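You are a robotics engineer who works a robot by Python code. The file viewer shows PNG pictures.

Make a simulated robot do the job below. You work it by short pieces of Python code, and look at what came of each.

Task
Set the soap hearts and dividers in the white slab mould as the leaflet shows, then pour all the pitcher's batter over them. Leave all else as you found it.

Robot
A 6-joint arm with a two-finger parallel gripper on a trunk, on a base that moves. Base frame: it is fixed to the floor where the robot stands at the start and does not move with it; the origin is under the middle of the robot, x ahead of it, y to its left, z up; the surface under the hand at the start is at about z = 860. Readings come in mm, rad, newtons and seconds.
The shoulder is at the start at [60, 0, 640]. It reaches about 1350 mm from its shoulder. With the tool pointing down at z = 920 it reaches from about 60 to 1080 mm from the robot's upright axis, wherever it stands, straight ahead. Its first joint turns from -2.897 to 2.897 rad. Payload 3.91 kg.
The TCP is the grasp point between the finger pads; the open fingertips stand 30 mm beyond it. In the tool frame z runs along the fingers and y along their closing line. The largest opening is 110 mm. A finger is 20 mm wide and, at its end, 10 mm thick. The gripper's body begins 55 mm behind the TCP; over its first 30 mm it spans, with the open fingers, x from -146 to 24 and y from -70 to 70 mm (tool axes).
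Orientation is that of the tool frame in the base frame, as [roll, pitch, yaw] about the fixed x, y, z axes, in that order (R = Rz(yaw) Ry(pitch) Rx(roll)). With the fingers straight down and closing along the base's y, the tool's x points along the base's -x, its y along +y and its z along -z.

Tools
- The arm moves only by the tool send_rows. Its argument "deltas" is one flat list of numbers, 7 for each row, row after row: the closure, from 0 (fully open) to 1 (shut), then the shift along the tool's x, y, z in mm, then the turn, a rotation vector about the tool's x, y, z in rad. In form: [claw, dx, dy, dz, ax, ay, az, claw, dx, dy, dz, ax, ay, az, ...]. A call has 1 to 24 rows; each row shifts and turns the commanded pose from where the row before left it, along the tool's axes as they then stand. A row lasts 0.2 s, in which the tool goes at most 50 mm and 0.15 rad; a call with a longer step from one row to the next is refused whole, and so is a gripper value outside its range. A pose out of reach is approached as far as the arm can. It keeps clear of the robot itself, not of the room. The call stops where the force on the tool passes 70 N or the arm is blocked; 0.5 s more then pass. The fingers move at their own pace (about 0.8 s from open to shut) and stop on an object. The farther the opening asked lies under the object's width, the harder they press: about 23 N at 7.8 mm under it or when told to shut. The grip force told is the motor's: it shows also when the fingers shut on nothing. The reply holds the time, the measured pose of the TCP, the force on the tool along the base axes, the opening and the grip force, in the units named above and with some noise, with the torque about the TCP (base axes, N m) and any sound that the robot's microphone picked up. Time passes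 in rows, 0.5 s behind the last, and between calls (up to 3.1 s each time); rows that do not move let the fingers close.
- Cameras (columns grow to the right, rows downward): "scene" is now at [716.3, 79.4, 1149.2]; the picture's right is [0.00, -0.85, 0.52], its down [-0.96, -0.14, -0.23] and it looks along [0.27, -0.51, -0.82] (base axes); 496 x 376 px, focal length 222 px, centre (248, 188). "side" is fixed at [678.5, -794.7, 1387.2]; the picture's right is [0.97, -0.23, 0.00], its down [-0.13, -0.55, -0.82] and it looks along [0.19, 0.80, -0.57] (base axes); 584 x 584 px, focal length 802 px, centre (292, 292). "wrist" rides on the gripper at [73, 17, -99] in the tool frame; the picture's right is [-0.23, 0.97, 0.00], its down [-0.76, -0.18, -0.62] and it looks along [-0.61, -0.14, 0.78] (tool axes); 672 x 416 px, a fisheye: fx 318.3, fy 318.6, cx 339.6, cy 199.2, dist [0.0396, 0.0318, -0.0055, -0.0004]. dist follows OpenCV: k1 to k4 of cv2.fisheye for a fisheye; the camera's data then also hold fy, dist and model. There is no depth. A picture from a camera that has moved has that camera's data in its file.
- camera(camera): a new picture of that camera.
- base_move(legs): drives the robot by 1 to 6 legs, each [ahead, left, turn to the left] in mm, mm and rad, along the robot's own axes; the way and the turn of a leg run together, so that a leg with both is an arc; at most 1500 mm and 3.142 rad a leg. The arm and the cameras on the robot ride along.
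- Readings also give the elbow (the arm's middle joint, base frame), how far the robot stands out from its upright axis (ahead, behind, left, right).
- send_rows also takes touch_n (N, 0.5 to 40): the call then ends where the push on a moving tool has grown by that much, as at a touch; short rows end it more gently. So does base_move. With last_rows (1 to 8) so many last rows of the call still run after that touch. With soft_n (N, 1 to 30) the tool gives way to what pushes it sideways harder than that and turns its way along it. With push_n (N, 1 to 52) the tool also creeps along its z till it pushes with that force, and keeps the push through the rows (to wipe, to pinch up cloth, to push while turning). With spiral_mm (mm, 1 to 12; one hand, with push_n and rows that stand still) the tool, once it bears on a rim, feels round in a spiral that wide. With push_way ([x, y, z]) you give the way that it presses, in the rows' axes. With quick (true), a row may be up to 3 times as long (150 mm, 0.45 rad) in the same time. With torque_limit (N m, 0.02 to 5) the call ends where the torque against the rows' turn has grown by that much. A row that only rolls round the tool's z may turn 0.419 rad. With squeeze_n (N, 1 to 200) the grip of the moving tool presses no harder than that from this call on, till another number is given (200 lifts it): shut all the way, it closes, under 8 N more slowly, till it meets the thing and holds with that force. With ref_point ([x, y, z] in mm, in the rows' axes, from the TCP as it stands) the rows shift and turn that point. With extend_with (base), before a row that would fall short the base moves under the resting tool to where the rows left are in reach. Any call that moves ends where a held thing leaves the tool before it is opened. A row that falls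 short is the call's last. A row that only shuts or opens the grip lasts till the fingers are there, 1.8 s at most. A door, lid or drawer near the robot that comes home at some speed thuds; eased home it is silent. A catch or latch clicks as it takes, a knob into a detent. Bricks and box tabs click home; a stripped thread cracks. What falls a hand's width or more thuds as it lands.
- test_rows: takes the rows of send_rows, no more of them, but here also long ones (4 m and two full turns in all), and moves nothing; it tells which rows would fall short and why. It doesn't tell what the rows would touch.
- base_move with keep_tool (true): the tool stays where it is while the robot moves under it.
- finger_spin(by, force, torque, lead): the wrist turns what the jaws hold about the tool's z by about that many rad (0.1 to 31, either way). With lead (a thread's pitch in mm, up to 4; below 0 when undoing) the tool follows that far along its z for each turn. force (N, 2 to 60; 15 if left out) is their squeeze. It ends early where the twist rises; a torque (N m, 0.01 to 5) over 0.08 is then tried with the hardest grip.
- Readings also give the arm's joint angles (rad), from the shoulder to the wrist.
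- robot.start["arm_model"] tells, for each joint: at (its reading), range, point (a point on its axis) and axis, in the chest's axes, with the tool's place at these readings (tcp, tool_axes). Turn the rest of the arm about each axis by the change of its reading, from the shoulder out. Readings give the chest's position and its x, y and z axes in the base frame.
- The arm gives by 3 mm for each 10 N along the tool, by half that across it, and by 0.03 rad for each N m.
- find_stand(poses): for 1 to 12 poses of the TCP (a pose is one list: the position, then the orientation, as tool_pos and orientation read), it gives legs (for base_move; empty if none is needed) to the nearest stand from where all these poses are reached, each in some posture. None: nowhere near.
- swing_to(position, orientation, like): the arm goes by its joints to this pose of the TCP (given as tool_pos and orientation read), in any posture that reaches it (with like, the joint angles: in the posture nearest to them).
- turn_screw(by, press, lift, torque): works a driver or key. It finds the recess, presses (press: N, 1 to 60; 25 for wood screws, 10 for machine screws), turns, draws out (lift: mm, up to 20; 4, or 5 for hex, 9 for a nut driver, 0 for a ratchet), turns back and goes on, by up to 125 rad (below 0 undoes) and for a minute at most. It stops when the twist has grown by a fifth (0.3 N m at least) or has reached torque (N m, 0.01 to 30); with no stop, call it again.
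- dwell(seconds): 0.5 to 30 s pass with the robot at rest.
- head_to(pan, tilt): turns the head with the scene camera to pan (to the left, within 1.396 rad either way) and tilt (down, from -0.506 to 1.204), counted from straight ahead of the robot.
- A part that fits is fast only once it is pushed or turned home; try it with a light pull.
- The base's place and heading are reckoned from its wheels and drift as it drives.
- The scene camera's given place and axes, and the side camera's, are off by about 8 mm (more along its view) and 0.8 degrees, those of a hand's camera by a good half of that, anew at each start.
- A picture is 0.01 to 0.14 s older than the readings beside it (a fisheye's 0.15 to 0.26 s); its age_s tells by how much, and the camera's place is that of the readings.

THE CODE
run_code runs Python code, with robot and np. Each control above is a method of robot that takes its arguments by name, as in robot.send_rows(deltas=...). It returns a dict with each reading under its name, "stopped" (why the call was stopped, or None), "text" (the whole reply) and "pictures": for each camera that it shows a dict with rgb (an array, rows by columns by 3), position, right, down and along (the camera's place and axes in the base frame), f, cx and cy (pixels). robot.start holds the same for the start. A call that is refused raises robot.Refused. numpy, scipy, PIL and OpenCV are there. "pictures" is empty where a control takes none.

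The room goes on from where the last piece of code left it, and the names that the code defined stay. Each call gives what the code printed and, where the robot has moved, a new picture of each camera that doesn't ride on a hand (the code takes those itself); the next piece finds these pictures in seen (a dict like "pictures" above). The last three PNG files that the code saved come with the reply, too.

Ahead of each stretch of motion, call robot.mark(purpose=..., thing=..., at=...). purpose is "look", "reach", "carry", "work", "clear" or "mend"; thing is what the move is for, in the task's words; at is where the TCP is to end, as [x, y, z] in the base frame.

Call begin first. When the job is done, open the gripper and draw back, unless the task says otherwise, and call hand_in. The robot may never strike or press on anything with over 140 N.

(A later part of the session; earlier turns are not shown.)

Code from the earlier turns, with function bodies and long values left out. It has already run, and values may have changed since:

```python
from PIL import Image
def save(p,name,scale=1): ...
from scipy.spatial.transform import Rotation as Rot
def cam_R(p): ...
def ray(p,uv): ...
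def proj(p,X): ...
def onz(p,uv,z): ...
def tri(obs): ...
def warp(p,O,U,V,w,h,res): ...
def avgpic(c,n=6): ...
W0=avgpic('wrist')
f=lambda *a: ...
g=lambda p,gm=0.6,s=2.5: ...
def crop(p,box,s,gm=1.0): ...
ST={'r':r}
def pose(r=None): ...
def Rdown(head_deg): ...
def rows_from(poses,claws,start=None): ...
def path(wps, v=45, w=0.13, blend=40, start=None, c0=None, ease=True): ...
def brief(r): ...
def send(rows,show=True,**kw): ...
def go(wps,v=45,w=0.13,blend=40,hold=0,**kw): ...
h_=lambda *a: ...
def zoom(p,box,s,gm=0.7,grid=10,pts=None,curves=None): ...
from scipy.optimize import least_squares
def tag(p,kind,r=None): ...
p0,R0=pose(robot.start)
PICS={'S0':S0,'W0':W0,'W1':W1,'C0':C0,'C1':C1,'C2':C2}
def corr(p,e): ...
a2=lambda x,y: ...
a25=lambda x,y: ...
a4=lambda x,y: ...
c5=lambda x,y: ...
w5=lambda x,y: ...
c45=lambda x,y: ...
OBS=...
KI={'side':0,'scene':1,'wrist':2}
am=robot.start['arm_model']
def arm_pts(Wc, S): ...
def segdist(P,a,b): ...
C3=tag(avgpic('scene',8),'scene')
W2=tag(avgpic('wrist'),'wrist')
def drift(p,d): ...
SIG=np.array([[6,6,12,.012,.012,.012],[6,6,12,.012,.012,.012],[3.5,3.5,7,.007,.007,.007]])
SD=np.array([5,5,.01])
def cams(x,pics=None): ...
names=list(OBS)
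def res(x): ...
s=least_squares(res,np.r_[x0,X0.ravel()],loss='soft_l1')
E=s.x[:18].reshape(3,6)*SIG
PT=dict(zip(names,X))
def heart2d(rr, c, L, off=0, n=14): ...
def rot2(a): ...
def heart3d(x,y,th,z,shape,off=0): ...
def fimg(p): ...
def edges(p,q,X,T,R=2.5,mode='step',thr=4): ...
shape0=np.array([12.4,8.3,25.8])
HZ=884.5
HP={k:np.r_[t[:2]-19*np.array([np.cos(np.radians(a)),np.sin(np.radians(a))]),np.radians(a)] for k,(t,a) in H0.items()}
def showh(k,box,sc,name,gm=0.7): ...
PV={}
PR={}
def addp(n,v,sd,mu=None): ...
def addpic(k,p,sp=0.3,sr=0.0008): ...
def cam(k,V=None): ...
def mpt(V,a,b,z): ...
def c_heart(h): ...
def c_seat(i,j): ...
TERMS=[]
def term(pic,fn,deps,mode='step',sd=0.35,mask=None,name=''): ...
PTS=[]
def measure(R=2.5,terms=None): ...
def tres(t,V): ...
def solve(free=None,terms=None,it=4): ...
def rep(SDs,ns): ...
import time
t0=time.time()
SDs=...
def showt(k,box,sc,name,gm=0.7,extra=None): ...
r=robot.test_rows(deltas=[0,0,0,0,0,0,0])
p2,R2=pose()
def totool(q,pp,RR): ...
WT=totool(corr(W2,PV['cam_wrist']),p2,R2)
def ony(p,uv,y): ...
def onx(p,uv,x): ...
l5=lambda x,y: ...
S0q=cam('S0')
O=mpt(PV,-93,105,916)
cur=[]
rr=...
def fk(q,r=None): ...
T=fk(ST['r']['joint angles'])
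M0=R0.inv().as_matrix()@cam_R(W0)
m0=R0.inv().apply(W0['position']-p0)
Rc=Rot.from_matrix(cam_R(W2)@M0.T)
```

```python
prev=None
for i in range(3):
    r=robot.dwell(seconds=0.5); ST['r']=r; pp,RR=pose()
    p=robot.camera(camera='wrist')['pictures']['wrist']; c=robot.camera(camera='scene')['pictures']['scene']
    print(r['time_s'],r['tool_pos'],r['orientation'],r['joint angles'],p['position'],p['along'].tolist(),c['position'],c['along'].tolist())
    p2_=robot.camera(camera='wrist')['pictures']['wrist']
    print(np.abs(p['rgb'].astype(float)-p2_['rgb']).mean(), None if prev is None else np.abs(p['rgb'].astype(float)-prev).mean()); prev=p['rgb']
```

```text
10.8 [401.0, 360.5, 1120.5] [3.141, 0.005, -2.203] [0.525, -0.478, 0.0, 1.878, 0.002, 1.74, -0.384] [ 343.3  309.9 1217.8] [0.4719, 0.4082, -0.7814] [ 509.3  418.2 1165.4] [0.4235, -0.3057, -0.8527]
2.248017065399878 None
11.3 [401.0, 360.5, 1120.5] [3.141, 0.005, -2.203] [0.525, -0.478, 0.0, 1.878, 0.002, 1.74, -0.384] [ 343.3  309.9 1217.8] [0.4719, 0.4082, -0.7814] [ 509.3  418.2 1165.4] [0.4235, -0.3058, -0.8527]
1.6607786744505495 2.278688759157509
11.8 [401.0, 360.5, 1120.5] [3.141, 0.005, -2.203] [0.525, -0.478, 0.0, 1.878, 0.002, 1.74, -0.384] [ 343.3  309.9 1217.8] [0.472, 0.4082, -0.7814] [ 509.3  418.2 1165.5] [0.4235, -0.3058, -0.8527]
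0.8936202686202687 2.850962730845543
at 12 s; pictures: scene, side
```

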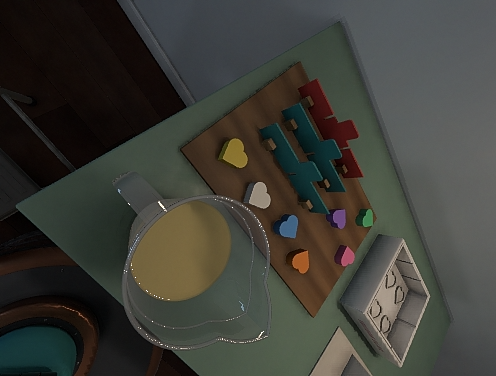

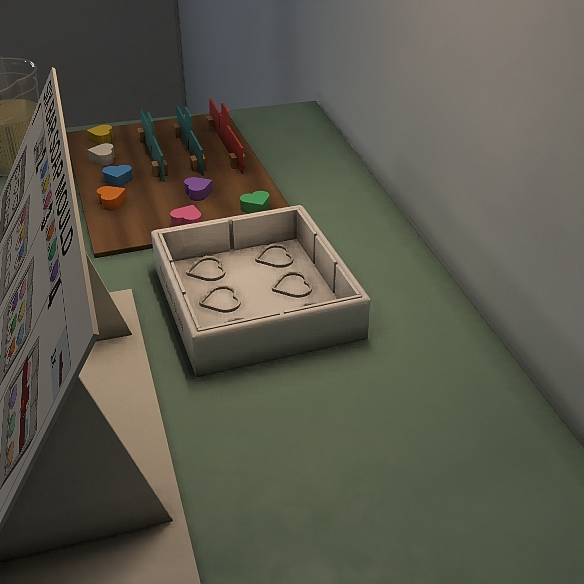

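```python
def Rheart(th,tilt=0,side=1):
    # tool for a heart whose tip points along th (rad). side=1: head side 90 deg left of the tip direction; tilt leans the wrist away from the head side
    return Rdown(np.degrees(th)+90*side)*Rot.from_rotvec([0,-np.radians(tilt),0])
print(Rheart(np.pi,30).as_matrix())
hp=PV['hP']; Rg=Rheart(hp[2],0,-1)
robot.mark(purpose='reach',thing='pink soap heart',at=[hp[0],hp[1],903])
r=go([((590,215,1105),Rdown(8),0.25),((hp[0],hp[1],1000),Rg,0.5),((hp[0],hp[1],958),Rg,0.5)],blend=50)
def snap(n):
    global ST
    addpic('W'+n,tag(avgpic('wrist',3),'wrist')); addpic('C'+n,tag(avgpic('scene',3),'scene')); s_=tag(avgpic('side',3),'side'); s_['ep']=0; PICS['S'+n]=s_; PV['pic_S'+n]=np.zeros(6); PR['pic_S'+n]=(np.zeros(6),np.full(6,1e-5))
    for k in 'WCS': PICS[k+n]['r']={a:b for a,b in ST['r'].items() if a not in('pictures','text')}
snap('4')
save(PICS['S4'],'a.png',2); save(PICS['W4'],'b.png',2); save(PICS['C4'],'c.png',2)
```

```text
[[ 0.    1.   -0.  ]
 [ 0.87 -0.   -0.5 ]
 [-0.5   0.   -0.87]]
{'time_s': 16.0, 'stopped': None, 'tool_pos': [742.1, 85.9, 958.1], 'orientation': [-3.139, 0.004, 2.595], 'contact_force': [-0.8, -0.1, -0.4], 'moment': [-0.01, 0.02, 0.0], 'width': 55.3, 'gripper_force': 0.0}
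    ['joint angles: [1.272, 0.023, 0.0, 1.754, -0.003, 1.363, 0.356]', 'elbow: [203.9, 189.8, 1230.6]', "joints allow a turn about the tool's z of: [2.618, -3.316]"]
at 16 s; pictures: scene, side, a.png, b.png, c.png
```

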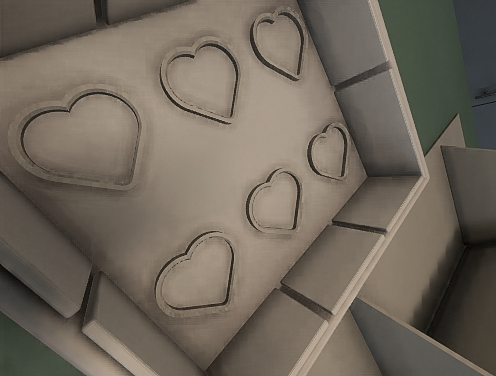

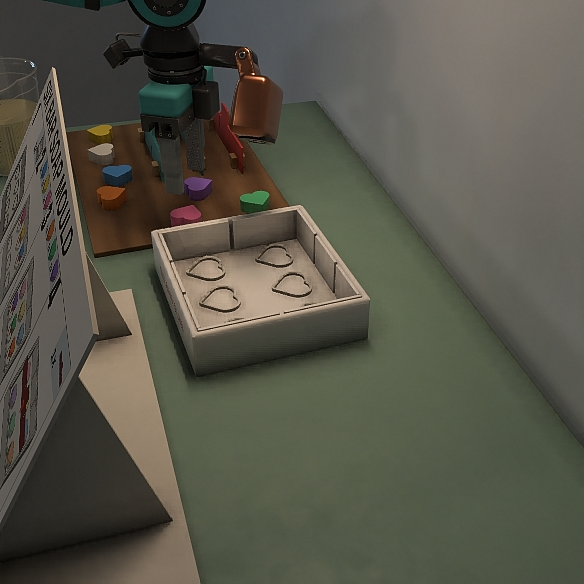

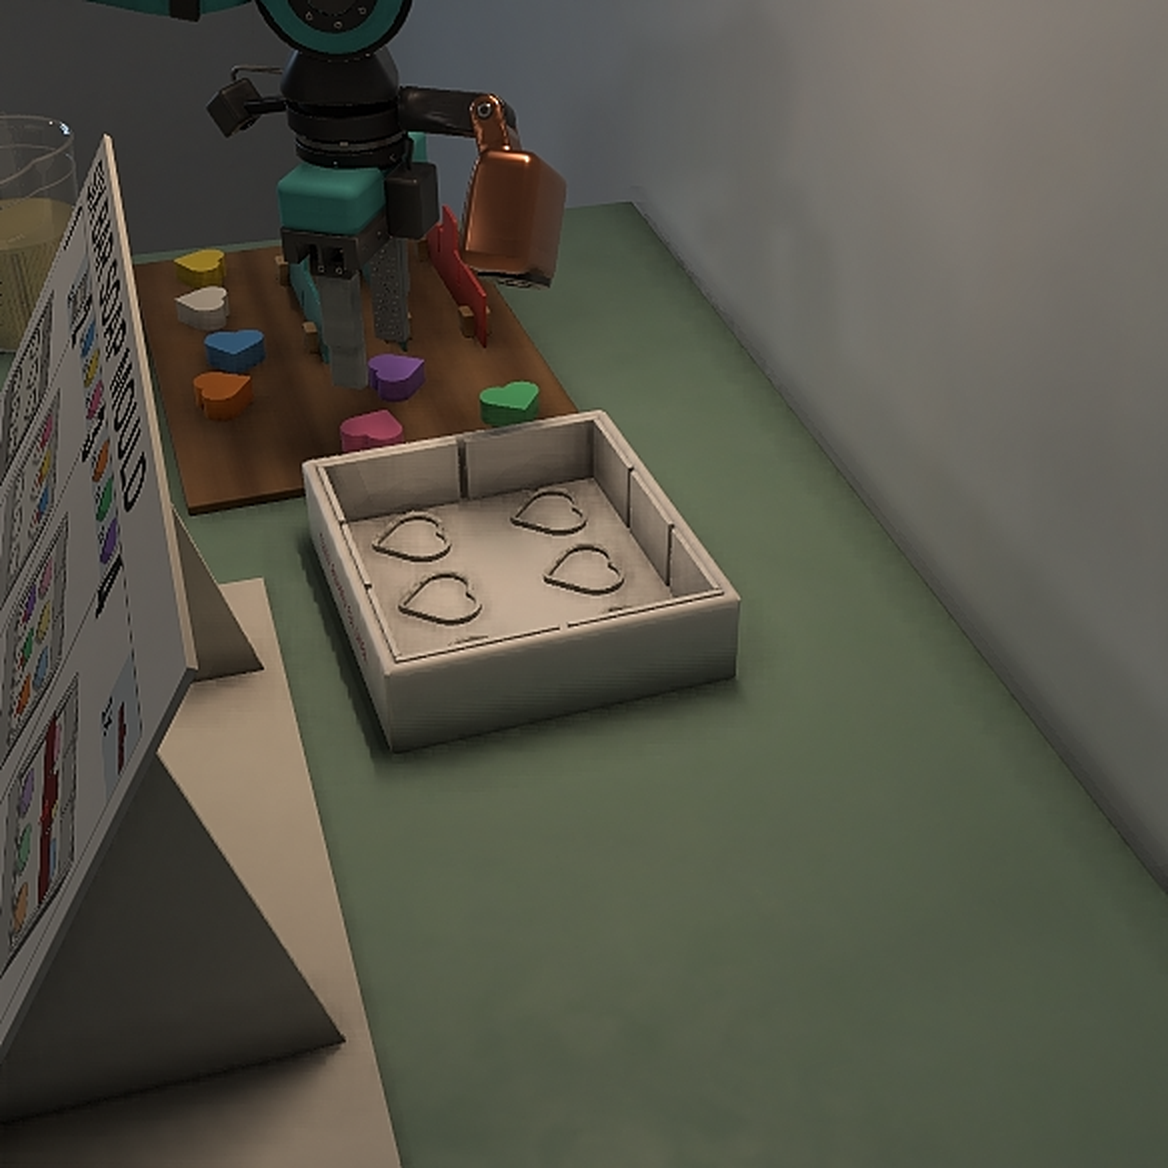

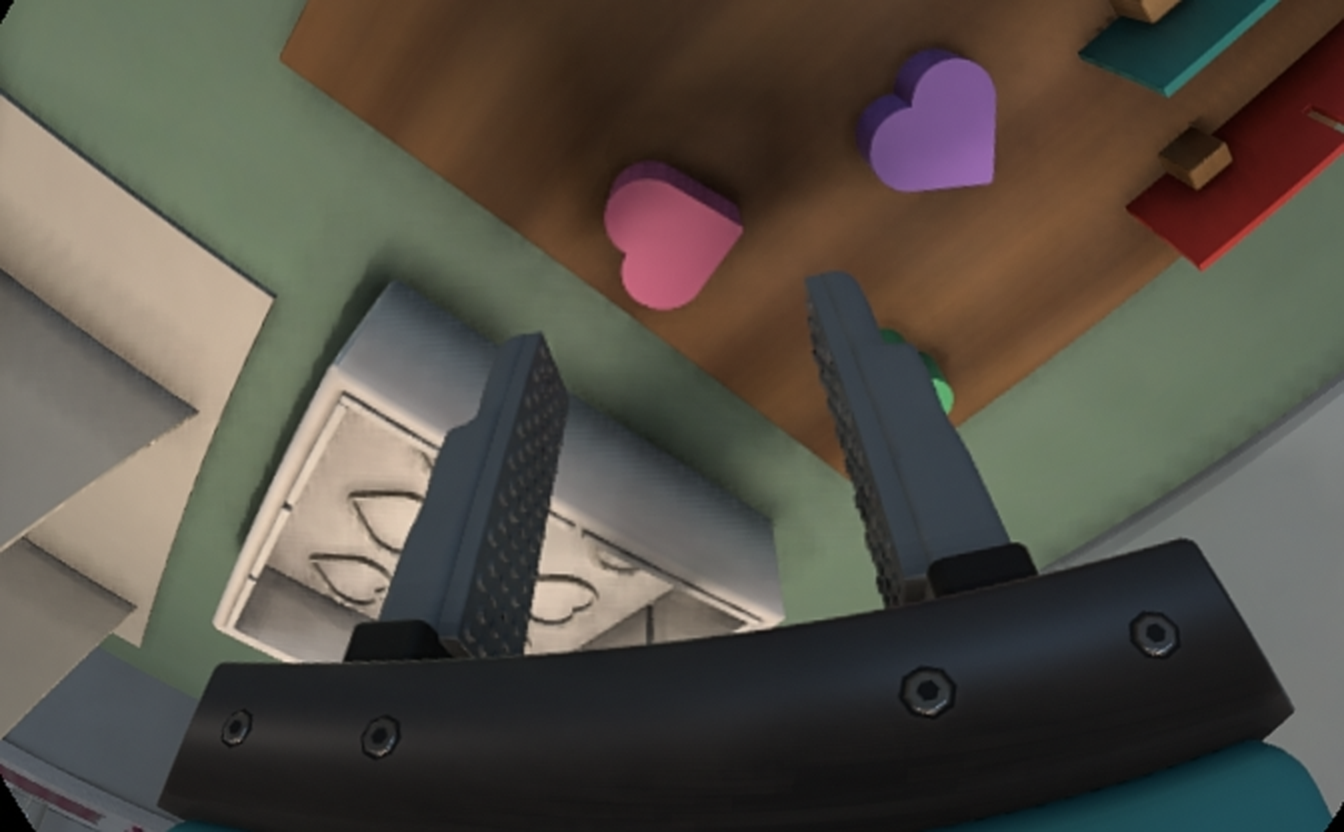

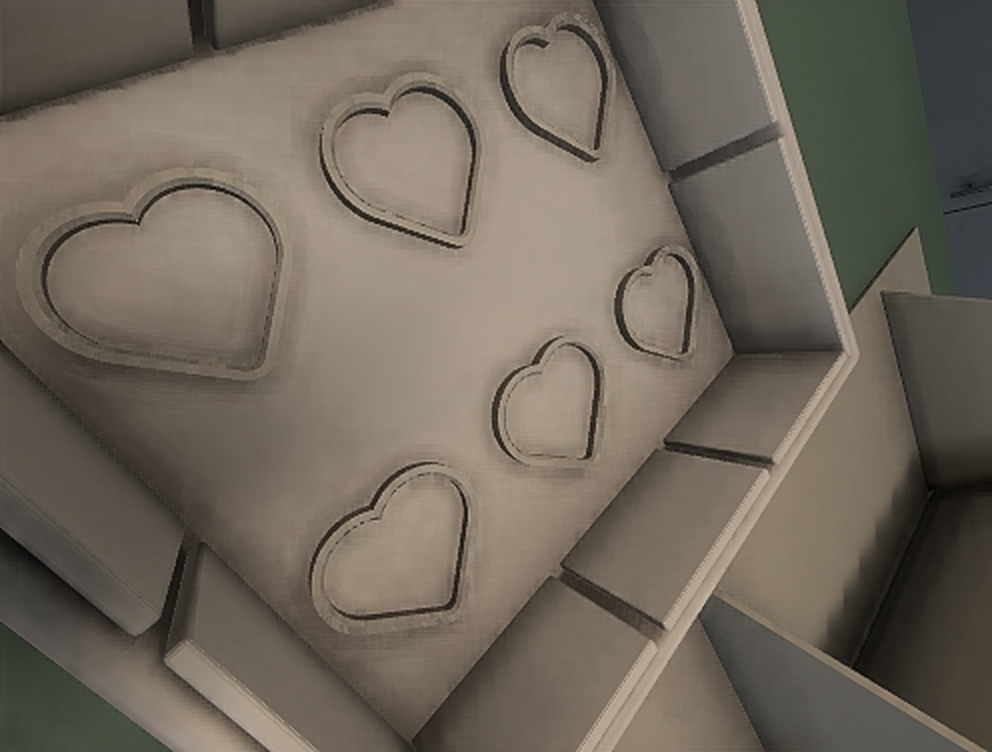

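```python
for h in 'PV': term('W4',c_heart(h),['h'+h,'hz','shape'],name='h'+h)
for ij in [(i,j) for i in (1,-1) for j in (1,0,-1)]: term('C4',c_seat(*ij),['mould','pitch','seat','shape'],'dark',0.6,name='seat%d%d'%ij)
showt('C4',(0,0,400,376),2.8,'a.png'); showt('W4',(280,0,520,180),4,'b.png')
q=cam('S4'); pp,RR=pose(); Wc=pp+RR.apply([0,0,-205]); Sh=np.array(ST['r']['chest position']); El,F0=arm_pts(Wc,Sh); print(El,Wc)
def box3(c,hx,hy,hz,RR,pp):
    v=np.array([[a,b,cc] for a,b,cc in [(-1,-1,-1),(1,-1,-1),(1,1,-1),(-1,1,-1),(-1,-1,-1),(-1,-1,1),(1,-1,1),(1,1,1),(-1,1,1),(-1,-1,1)]])*[hx,hy,hz]+c
    return RR.apply(v)+pp
cur=[proj(q,np.linspace(Wc,F0,5)),proj(q,[Wc,pp+RR.apply([0,0,30])]),proj(q,box3([73,17,-99],2,2,2,RR,pp)),proj(q,box3([0,0,0],2,2,2,Rot.identity(),PICS['C4']['position']))]
for s_ in (1,-1): cur.append(proj(q,box3([0,s_*(27.65+5),15],10,5,15,RR,pp)))
print(proj(q,[Wc]), np.linalg.norm(Wc-q['position'])); u_=(F0-Wc)/np.linalg.norm(F0-Wc)
for d in (60,100,150): print(d,proj(q,[Wc+u_*d]))
zoom(PICS['S4'],(30,0,300,210),4,0.5,curves=cur).save('c.png')
```

```text
[ 207.08  190.97 1232.04] [ 741.68   86.78 1163.1 ]
[[163.81 -17.76]] 930.9068878089146
60 [[106.86 -28.85]]
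100 [[ 68.12 -36.4 ]]
150 [[ 18.8 -46. ]]
at 16 s; pictures: a.png, b.png, c.png
```

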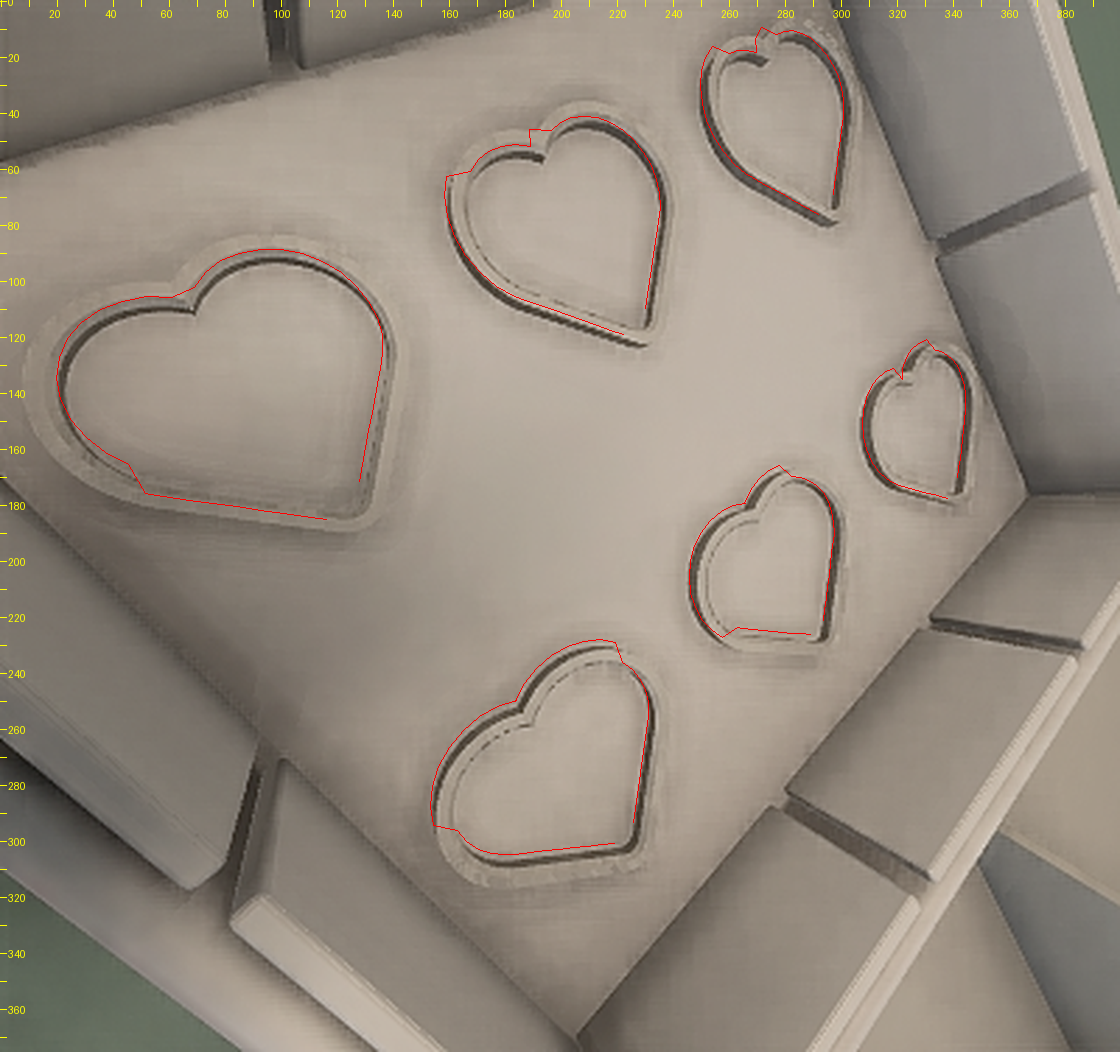

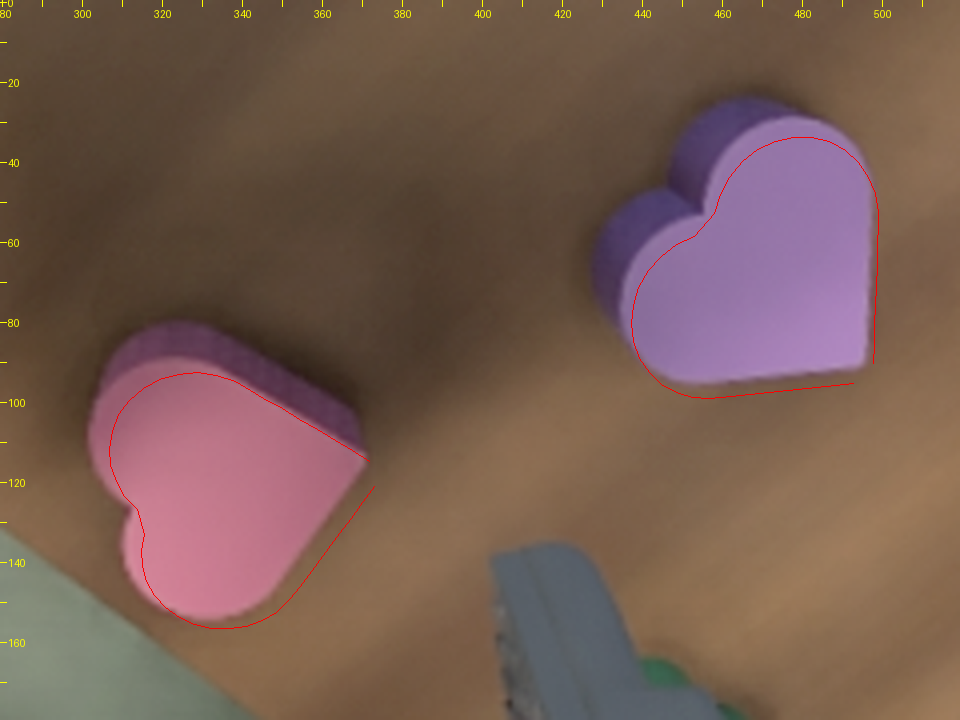

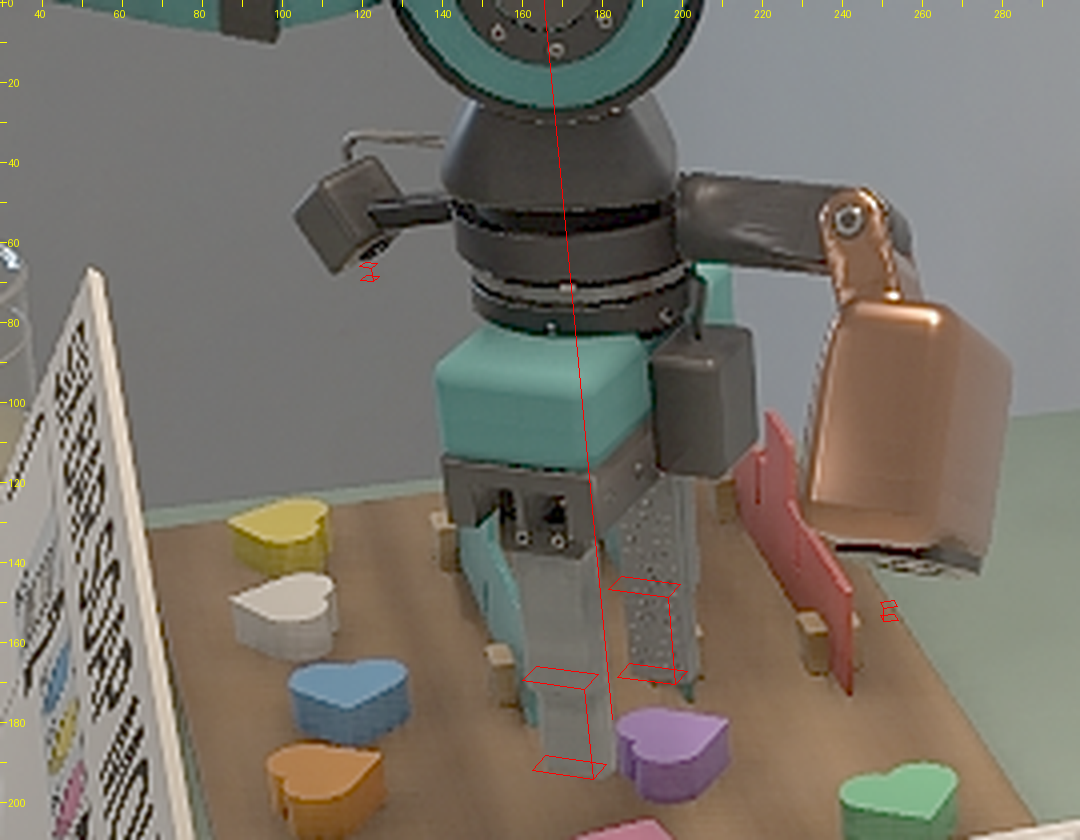

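```python
new=[t for t in TERMS if t['pic'] in('W4','C4')]
for R_ in (6,4):
    measure(1.5,[t for t in TERMS if t not in new]); measure(R_,new); SDs=solve(it=2)
for R_ in (2.5,2.5):
    measure(R_); SDs=solve(it=2)
rep(SDs,['cam_side','cam_scene','cam_wrist','drift0','shape','hz','mould','pitch','seat']+['h'+h for h in HP]+['pic_'+k for k in PICS if k[0]!='S'])
print(PV['f_scene'][0],PV['f_wrist'][0])
print([(t['pic'],t['name'],int(t['ok'].sum()),round(float(np.sqrt(np.mean(tres(t,PV)**2))*t['sd']),2)) for t in TERMS])
pp,RR=pose(); print(RR.inv().apply(PICS['W4']['position']-pp),(RR.inv().as_matrix()@cam_R(PICS['W4'])).T.round(4).tolist())
showt('C4',(0,0,400,376),2.8,'a.png')
```

```text
cam_side [-4.42 -5.43  5.07 -0.87 -0.15  0.14] +- [1.8  1.32 3.18 0.08 0.1  0.07]
cam_scene [-2.56 -2.3  17.94 -0.94 -0.7  -0.11] +- [0.59 1.01 0.57 0.07 0.07 0.06]
cam_wrist [ 0.37 -5.36 10.37  0.31  0.25  0.08] +- [0.69 0.55 0.8  0.09 0.07 0.06]
drift0 [-3.05 -4.41 -1.69] +- [0.4  0.78 0.07]
shape [11.76  8.27 24.93] +- [0.06 0.06 0.14]
hz [884.51] +- [0.82]
mould [788.64 -93.74   4.26] +- [2.97 0.72 0.09]
pitch [41.54 63.05] +- [0.16 0.25]
seat [ -0.28 873.25   1.     3.72] +- [2.87 0.84 0.13 0.14]
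hY [649.15 369.36 164.78] +- [0.77 0.68 0.67]
hW [646.54 299.67 168.35] +- [0.72 0.57 0.61]
hB [664.78 222.34 -94.73] +- [0.72 0.44 0.65]
hO [654.31 164.34  14.85] +- [0.66 0.4  0.69]
hG [833.61  95.66 -78.17] +- [1.03 0.43 0.59]
hP [741.87  85.89  58.81] +- [0.81 0.38 0.38]
hV [769.22 159.12  11.07] +- [0.9  0.4  0.45]
pic_W0 [-0.04 -0.3  -0.11  0.03  0.02  0.01] +- [0.27 0.27 0.28 0.04 0.04 0.04]
pic_W1 [0. 0. 0. 0. 0. 0.] +- [0.3  0.3  0.3  0.05 0.05 0.05]
pic_C0 [ 0.12 -0.13  0.1   0.01  0.01  0.  ] +- [0.27 0.27 0.26 0.04 0.04 0.04]
pic_C1 [-0.   -0.15  0.13  0.01  0.01 -0.01] +- [0.28 0.27 0.28 0.04 0.04 0.04]
pic_C2 [ 0.01 -0.04 -0.01  0.01  0.   -0.  ] +- [0.28 0.29 0.29 0.04 0.04 0.04]
pic_C3 [-0.31  0.13 -0.13 -0.03 -0.04  0.  ] +- [0.28 0.28 0.28 0.04 0.04 0.04]
pic_W2 [-0.26  0.17 -0.1  -0.02 -0.04 -0.01] +- [0.28 0.28 0.29 0.04 0.04 0.04]
pic_W4 [ 0.31  0.09  0.23 -0.01  0.02  0.  ] +- [0.27 0.27 0.28 0.04 0.04 0.04]
pic_C4 [ 0.18  0.18 -0.07  0.    0.01  0.01] +- [0.26 0.28 0.26 0.04 0.04 0.04]
1.0006376756223738 0.998925776111232
[('S0', 'hY', 44, 0.15), ('S0', 'hW', 44, 0.14), ('S0', 'hB', 44, 0.12), ('S0', 'hO', 44, 0.13), ('S0', 'hG', 44, 0.12), ('S0', 'hP', 44, 0.14), ('S0', 'hV', 44, 0.14), ('W0', 'hY', 44, 0.1), ('W0', 'hW', 44, 0.1), ('W0', 'hO', 44, 0.18), ('W0', 'hG', 44, 0.18), ('W0', 'hP', 44, 0.17), ('W0', 'hV', 44, 0.18), ('C0', 'hG', 44, 0.09), ('C0', 'hP', 44, 0.13), ('C1', 'hY', 44, 0.13), ('C1', 'hW', 44, 0.1), ('C1', 'hB', 44, 0.1), ('C2', 'hY', 44, 0.12), ('C2', 'hW', 44, 0.12), ('C3', 'hY', 44, 0.12), ('C3', 'hW', 44, 0.11), ('C3', 'hB', 44, 0.14), ('C3', 'hO', 44, 0.14), ('C3', 'hG', 44, 0.14), ('C3', 'hP', 44, 0.14), ('C3', 'hV', 44, 0.16), ('W2', 'hO', 44, 0.16), ('W2', 'hP', 44, 0.18), ('W2', 'hV', 44, 0.12), ('W2', 'hG', 44, 0.17),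 ('C0', 'seat10', 30, 0.15), ('C0', 'seat1-1', 39, 0.12), ('C0', 'seat-10', 36, 0.15), ('C0', 'seat-1-1', 38, 0.2), ('S0', 'seat11', 38, 0.15), ('S0', 'seat10', 39, 0.11), ('S0', 'seat-11', 40, 0.15), ('S0', 'seat-10', 40, 0.39), ('W0', 'seat10', 31, 0.2), ('W0', 'seat1-1', 33, 0.25), ('W4', 'hP', 44, 0.18), ('W4', 'hV', 44, 0.15), ('C4', 'seat11', 19, 0.09), ('C4', 'seat10', 37, 0.1), ('C4', 'seat1-1', 39, 0.35), ('C4', 'seat-11', 36, 0.15), ('C4', 'seat-10', 29, 0.2), ('C4', 'seat-1-1', 29, 0.18)]
[ 73.13  16.11 -98.84] [[-0.2277, 0.9738, 0.0026], [-0.7625, -0.1767, -0.6223], [-0.6055, -0.1437, 0.7827]]
at 16 s; pictures: a.png
```

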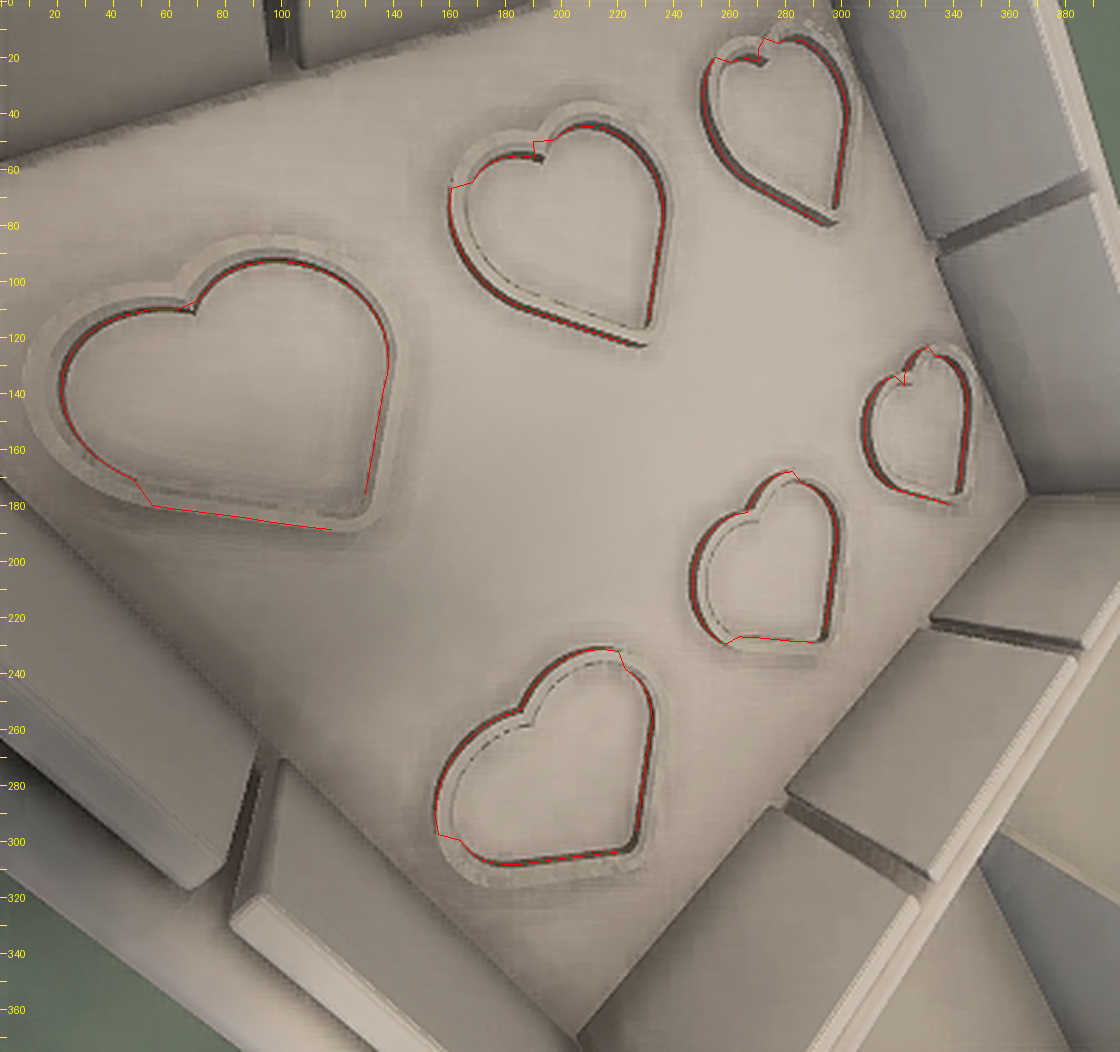

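```python
WT0=totool(cam('W4'),*pose()); WT0.pop('_f',None)
fing=[('W0',109.7),('W2',109.7),('W4',55.3),('W1',109.7)]
def flines(wd):
    o=[]
    for s_ in (1,-1):
        zz=np.linspace(-30,20,14)
        o.append((np.c_[np.full(14,-10.),np.full(14,s_*wd/2),zz],np.tile([0,0,1.],(14,1)),'far%d'%s_))
        o.append((np.c_[np.full(14,10.),np.full(14,s_*wd/2),zz],np.tile([0,0,1.],(14,1)),'near%d'%s_))
        xx=np.linspace(-5,6,6); o.append((np.c_[xx,np.full(6,s_*wd/2),np.full(6,30.)],np.tile([1.,0,0],(6,1)),'tip%d'%s_))
    return o
for k,wd in fing:
    out=[]
    for X_,T_,nm in flines(wd):
        m,n,ok=edges(PICS[k],WT0,X_,T_,3.0); d=((m-proj(WT0,X_))*n).sum(1)
        out.append((nm,int(ok.sum()),np.round(np.median(d[ok]),1) if ok.any() else None))
    print(k,out)
print(WT0['position'])
cur=[proj(WT0,X_) for X_,_,_ in flines(55.3)]
zoom(PICS['W4'],(170,120,530,340),3.6,0.5,curves=cur).save('a.png')
```

```text
W0 [('far1', 14, np.float64(-1.9)), ('near1', 4, np.float64(-2.6)), ('tip1', 6, np.float64(1.7)), ('far-1', 14, np.float64(1.1)), ('near-1', 1, np.float64(2.9)), ('tip-1', 4, np.float64(-1.6))]
W2 [('far1', 13, np.float64(-2.0)), ('near1', 0, None), ('tip1', 6, np.float64(1.6)), ('far-1', 14, np.float64(1.2)), ('near-1', 5, np.float64(2.5)), ('tip-1', 1, np.float64(-1.0))]
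W4 [('far1', 14, np.float64(-0.6)), ('near1', 14, np.float64(-0.2)), ('tip1', 6, np.float64(0.4)), ('far-1', 14, np.float64(0.1)), ('near-1', 14, np.float64(1.9)), ('tip-1', 0, None)]
W1 [('far1', 12, np.float64(-1.7)), ('near1', 0, None), ('tip1', 6, np.float64(1.7)), ('far-1', 13, np.float64(1.3)), ('near-1', 6, np.float64(2.6)), ('tip-1', 2, np.float64(1.0))]
[ 70.58  16.18 -87.26]
at 16 s; pictures: a.png
```

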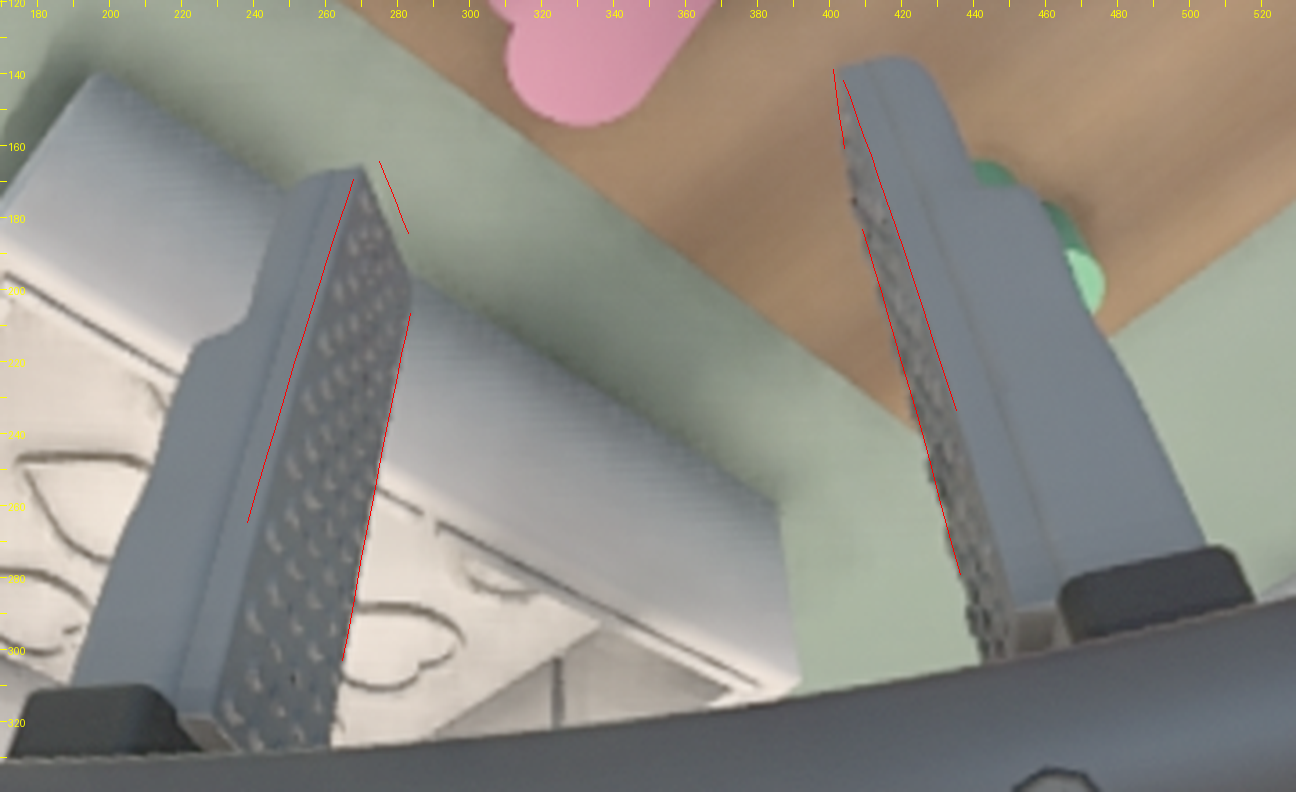

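```python
fm=[]
for k,wd in fing[:3]:
    for X_,T_,nm in flines(wd):
        Xs=X_.copy()
        if nm.startswith('tip'): Xs[:,2]=27
        if nm.startswith('near') and k!='W4': continue
        m,n,ok=edges(PICS[k],WT0,Xs,T_,3.0); fm.append((X_[ok],m[ok],n[ok],k,nm))
def fres(e):
    q=corr(WT0,e); return np.concatenate([((proj(q,X_)-m)*n).sum(1)/0.7 for X_,m,n,_,_ in fm if len(X_)]+[e[:3]/4,e[3:]/0.002])
sf=least_squares(fres,np.zeros(6),loss='soft_l1'); WT=corr(WT0,sf.x); print(WT['position'],np.degrees(sf.x[3:]))
print([(k,nm,round(float(np.mean(((proj(WT,X_)-m)*n).sum(1))),1)) for X_,m,n,k,nm in fm if len(X_)])
def truetool(k):
    q=cam(k); R=cam_R(q)@cam_R(WT).T; return q['position']-R@WT['position'],Rot.from_matrix(R)
for k,rd in (('W0',(p0,R0)),('W2',(p2,R2)),('W4',pose())):
    a,b=truetool(k); print(k,a-rd[0],np.degrees((b*rd[1].inv()).as_rotvec()))
# heart thickness
q=cam('W4')
for h in 'PV':
    for zb in (866,868,870):
        X_,T_=heart3d(*PV['h'+h],zb,PV['shape']); N=np.c_[T_[:,1],-T_[:,0],0*T_[:,0]]; v=q['position']-X_; fc=(N*v).sum(1)/np.linalg.norm(v,axis=1)
        m,n,ok=edges(PICS['W4'],q,X_,T_,3); ok&=fc>0.3
        dz=((m-proj(q,X_))*n).sum(1)/((proj(q,X_+[0,0,1])-proj(q,X_))*n).sum(1); print(h,zb,(zb+np.median(dz[ok])).round(2),ok.sum())
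q=cam('C4')
for ij in [(1,0),(-1,1),(-1,0)]:
    X_,T_,okk=c_seat(*ij)(PV,q); o=[]
    for md in ('up','down'):
        m,n,ok=edges(PICS['C4'],q,X_,T_,3,md); dz=((m-proj(q,X_))*n).sum(1)/((proj(q,X_+[0,0,1])-proj(q,X_))*n).sum(1); o.append(np.where(ok&okk,dz,np.nan))
    o=np.array(o); print(ij,np.nanmedian(np.abs(o[0]-o[1])))
```

```text
[ 71.82  15.37 -83.79] [-0.    0.47  0.01]
[('W0', 'far1', 0.0), ('W0', 'tip1', -0.0), ('W0', 'far-1', -0.0), ('W0', 'tip-1', -0.6), ('W2', 'far1', -0.6), ('W2', 'tip1', 0.1), ('W2', 'far-1', -0.2), ('W2', 'tip-1', -0.1), ('W4', 'far1', -0.1), ('W4', 'near1', -0.1), ('W4', 'tip1', -0.2), ('W4', 'far-1', 0.8), ('W4', 'near-1', -0.3), ('W4', 'tip-1', 0.9)]
W0 [ -3.27 -17.38   2.7 ] [-0.35  0.   -1.97]
W2 [-0.69 -0.39  2.4 ] [-0.3  -0.06 -0.21]
W4 [ 0.83 -0.59  3.46] [-0.27  0.26 -0.29]
numpy/_core/fromnumeric.py:3860: RuntimeWarning: Mean of empty slice.
  return _methods._mean(a, axis=axis, dtype=dtype,
numpy/_core/_methods.py:144: RuntimeWarning: invalid value encountered in scalar divide
  ret = ret.dtype.type(ret / rcount)
P 866 nan 0
P 868 nan 0
P 870 nan 0
V 866 868.76 8
V 868 868.72 8
V 870 868.68 8
(1, 0) 2.8915136402553863
(-1, 1) 3.18205596565495
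(-1, 0) 2.9105338108494214
at 16 s; pictures: none, as the robot has not moved
```

```python
def tt():
    p=robot.camera(camera='wrist')['pictures']['wrist']; q=corr(p,PV['cam_wrist']); R=cam_R(q)@cam_R(WT).T
    return q['position']-R@WT['position'],Rot.from_matrix(R)
def gt(wps,v=45,w=0.13,blend=40,hold=0,extra=None,**kw):
    st=tt(); ps,cl=path(wps,v,w,blend,start=st); rows=rows_from(ps,cl,start=st)
    rows+= [[cl[-1],0,0,0,0,0,0]]*hold+(extra or [])
    r=send(rows,**kw); a,b=tt(); print('   true',a,'err',a-np.array(wps[-1][0]),np.degrees((b*wps[-1][1].inv()).as_rotvec())); return r
ZB=868.7
hp=PV['hP']; Rg=Rheart(hp[2],0,-1); G=np.array([hp[0],hp[1],ZB+7+30])
r=gt([(G,Rg,0.55)],v=22)
snap('5'); save(PICS['W5'],'a.png',2)
```

```text
{'time_s': 17.2, 'stopped': None, 'tool_pos': [744.3, 85.4, 900.5], 'orientation': [3.136, 0.002, 2.603], 'contact_force': [-0.1, -0.2, 0.1], 'moment': [0.02, 0.02, 0.0], 'width': 50.2, 'gripper_force': 0.1}
    ['joint angles: [1.274, 0.038, 0.0, 1.841, 0.005, 1.257, 0.344]', 'elbow: [213.7, 189.3, 1229.1]', "joints allow a turn about the tool's z of: [2.618, -3.316]"]
   true [742.74  85.81 905.25] err [ 0.87 -0.08 -0.45] [-0.13 -0.07  0.05]
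at 17 s; pictures: scene, side, a.png
```

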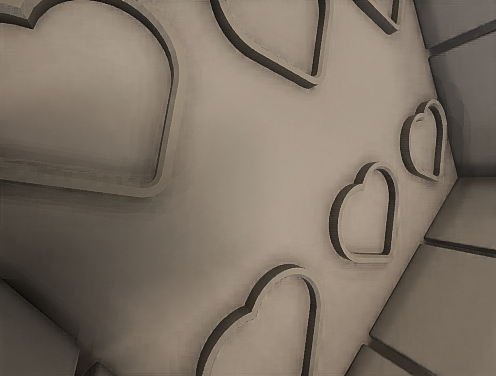

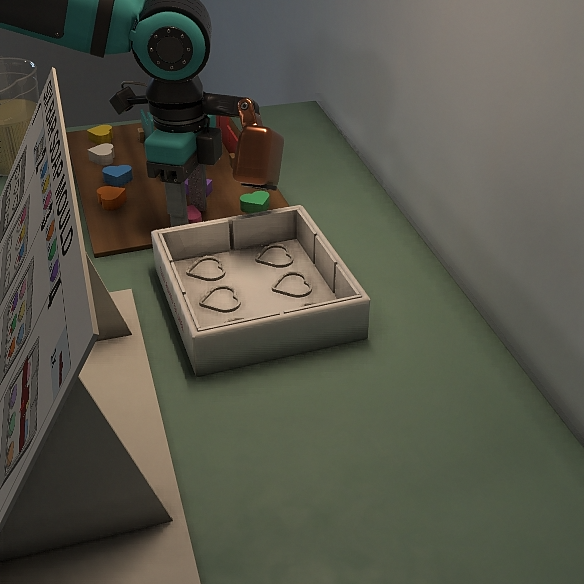

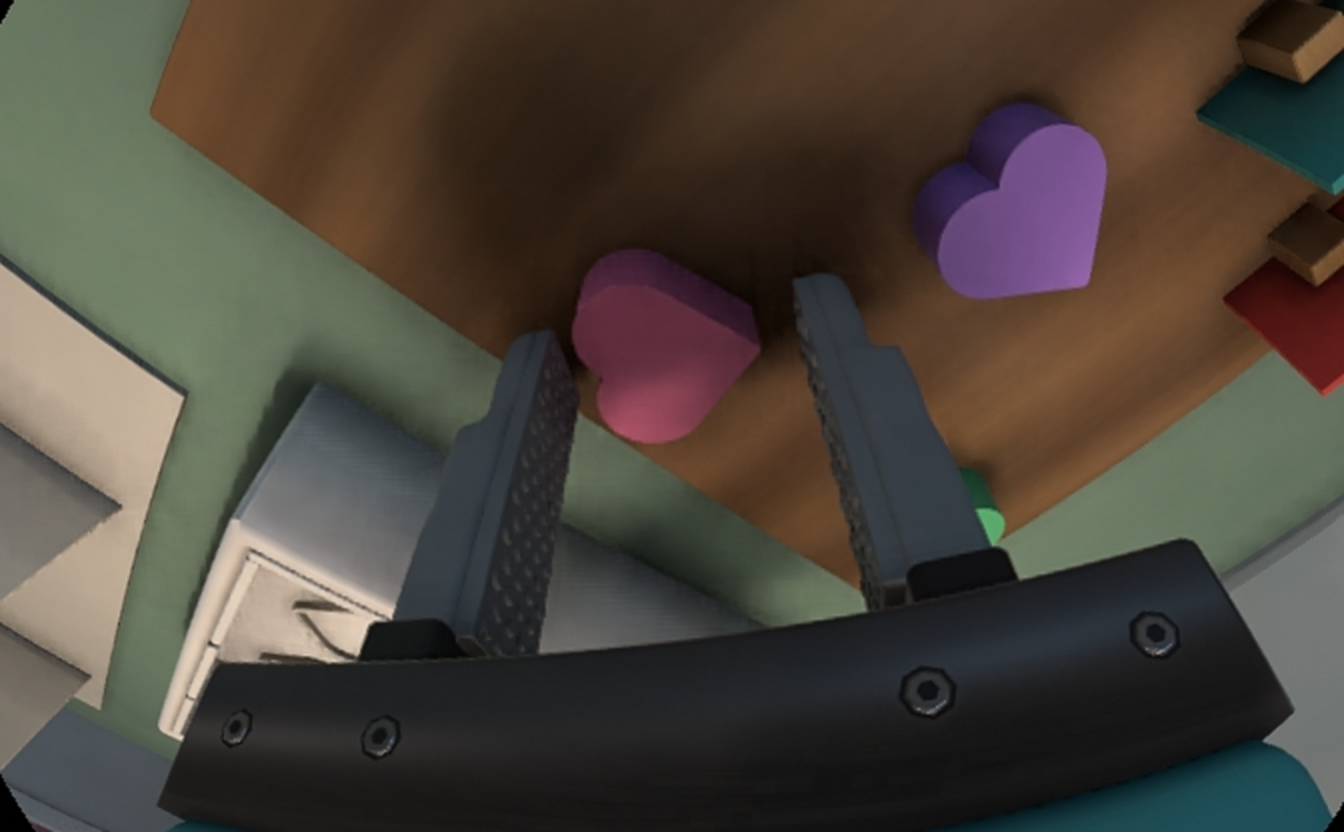

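```python
def addterms(lst,Rs=(4,2.5),show=True):
    new=[]
    for k,what in lst:
        for wv in what:
            if isinstance(wv,str): term(k,c_heart(wv),['h'+wv,'hz','shape'],name='h'+wv)
            else: term(k,c_seat(*wv),['mould','pitch','seat','shape'],'dark',0.6,name='seat%d%d'%wv)
            new.append(TERMS[-1])
    for R_ in Rs:
        measure(R_,new); S=solve(it=2)
    if show: print([(t['pic'],t['name'],int(t['ok'].sum()),round(float(np.sqrt(np.mean(tres(t,PV)**2))*t['sd']),2)) for t in new]); rep(S,['pic_'+k for k,_ in lst]+['cam_wrist','cam_scene','hz','mould','seat'])
    return S
S=addterms([('W5','PV')])
a,b=truetool('W5'); hp=PV['hP']; print(b.inv().apply(np.r_[hp[:2],PV['hz']]-a), np.degrees((b.inv()*Rheart(hp[2],0,-1)).as_rotvec()))
showt('W5',(260,30,580,240),4,'a.png')
```

```text
[('W5', 'hP', 43, 0.23), ('W5', 'hV', 44, 0.2)]
pic_W5 [ 0.33 -0.25 -0.49  0.02  0.03  0.  ] +- [0.22 0.23 0.24 0.04 0.04 0.04]
cam_wrist [ 0.89 -5.58  9.89  0.27  0.22  0.09] +- [0.61 0.48 0.78 0.08 0.06 0.06]
cam_scene [-2.69 -2.9  18.25 -0.97 -0.7  -0.09] +- [0.56 0.92 0.56 0.07 0.07 0.06]
hz [883.92] +- [0.75]
mould [789.02 -94.31   4.23] +- [2.95 0.68 0.09]
seat [ -0.25 872.66   1.02   3.74] +- [2.87 0.78 0.13 0.14]
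[-0.39 -1.4  21.81] [-0.06  0.15  0.1 ]
at 17 s; pictures: a.png
```

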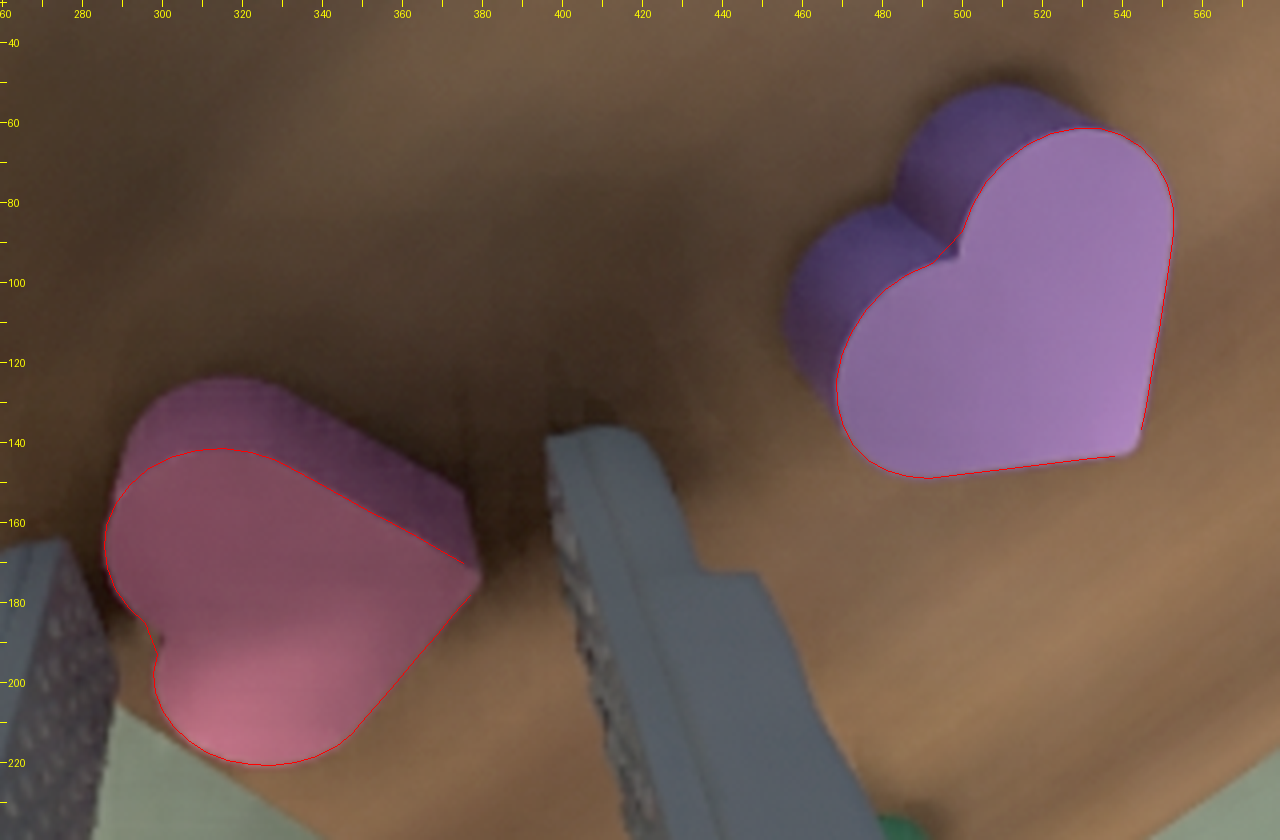

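```python
r=send([[1,0,0,0,0,0,0]],squeeze_n=12)
def seat(i,j):
    c=mpt(PV,i*PV['pitch'][0]+PV['seat'][0],j*PV['pitch'][1],0); return c[:2],PV['mould'][2]+np.pi
def floorz(): return PV['seat'][1]-1.5
if 30<r['width']<40:
    c,th=seat(1,1); Rs_=Rheart(th,0,-1); a,b=tt()
    robot.mark(purpose='carry',thing='pink soap heart',at=[c[0],c[1],floorz()+38])
    r=gt([(a+[0,0,62],b,1),(np.r_[c,972],Rs_,1),(np.r_[c,floorz()+38+14],Rs_,1)],v=35,blend=22)
    r=robot.head_to(pan=0,tilt=0.45); ST['r']=r; brief(r)
    snap('6'); save(PICS['W6'],'a.png',2); save(PICS['C6'],'b.png',2); save(PICS['S6'],'c.png',2)
```

```text
{'time_s': 18.5, 'stopped': None, 'tool_pos': [744.6, 84.9, 900.8], 'orientation': [3.132, -0.003, 2.602], 'contact_force': [0.3, 0.3, -0.4], 'moment': [0.01, -0.05, -0.01], 'width': 35.4, 'gripper_force': 11.4}
    ['mean force: [0.0, 0.04, -0.14]', 'joint angles: [1.278, 0.04, 0.0, 1.84, 0.01, 1.258, 0.339]', 'elbow: [213.7, 189.3, 1229.1]', "joints allow a turn about the tool's z of: [2.618, -3.316]"]
{'time_s': 23.2, 'stopped': None, 'tool_pos': [827.2, -25.7, 919.5], 'orientation': [3.141, 0.003, -1.498], 'contact_force': [0.7, -0.3, -0.6], 'moment': [-0.01, 0.02, -0.04], 'width': 35.4, 'gripper_force': 11.0}
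    ['joint angles: [1.403, 0.213, 0.0, 1.592, 0.002, 1.335, -1.969]', 'elbow: [310.5, 151.0, 1211.1]', "joints allow a turn about the tool's z of: [4.887, -1.047]"]
   true [825.86 -25.98 921.88] err [ 0.24  2.25 -1.28] [ 0.12 -0.21 -0.19]
{'time_s': 24.6, 'stopped': None, 'tool_pos': [827.7, -24.9, 919.9], 'orientation': [-3.14, 0.003, -1.498], 'contact_force': [0.4, 0.8, 0.1], 'moment': [-0.01, -0.02, -0.04], 'width': 35.4, 'gripper_force': 10.5}
    ['joint angles: [1.403, 0.213, 0.0, 1.592, 0.003, 1.333, -1.969]', 'elbow: [310.5, 151.0, 1211.1]']
at 25 s; pictures: scene, side, a.png, b.png, c.png
```

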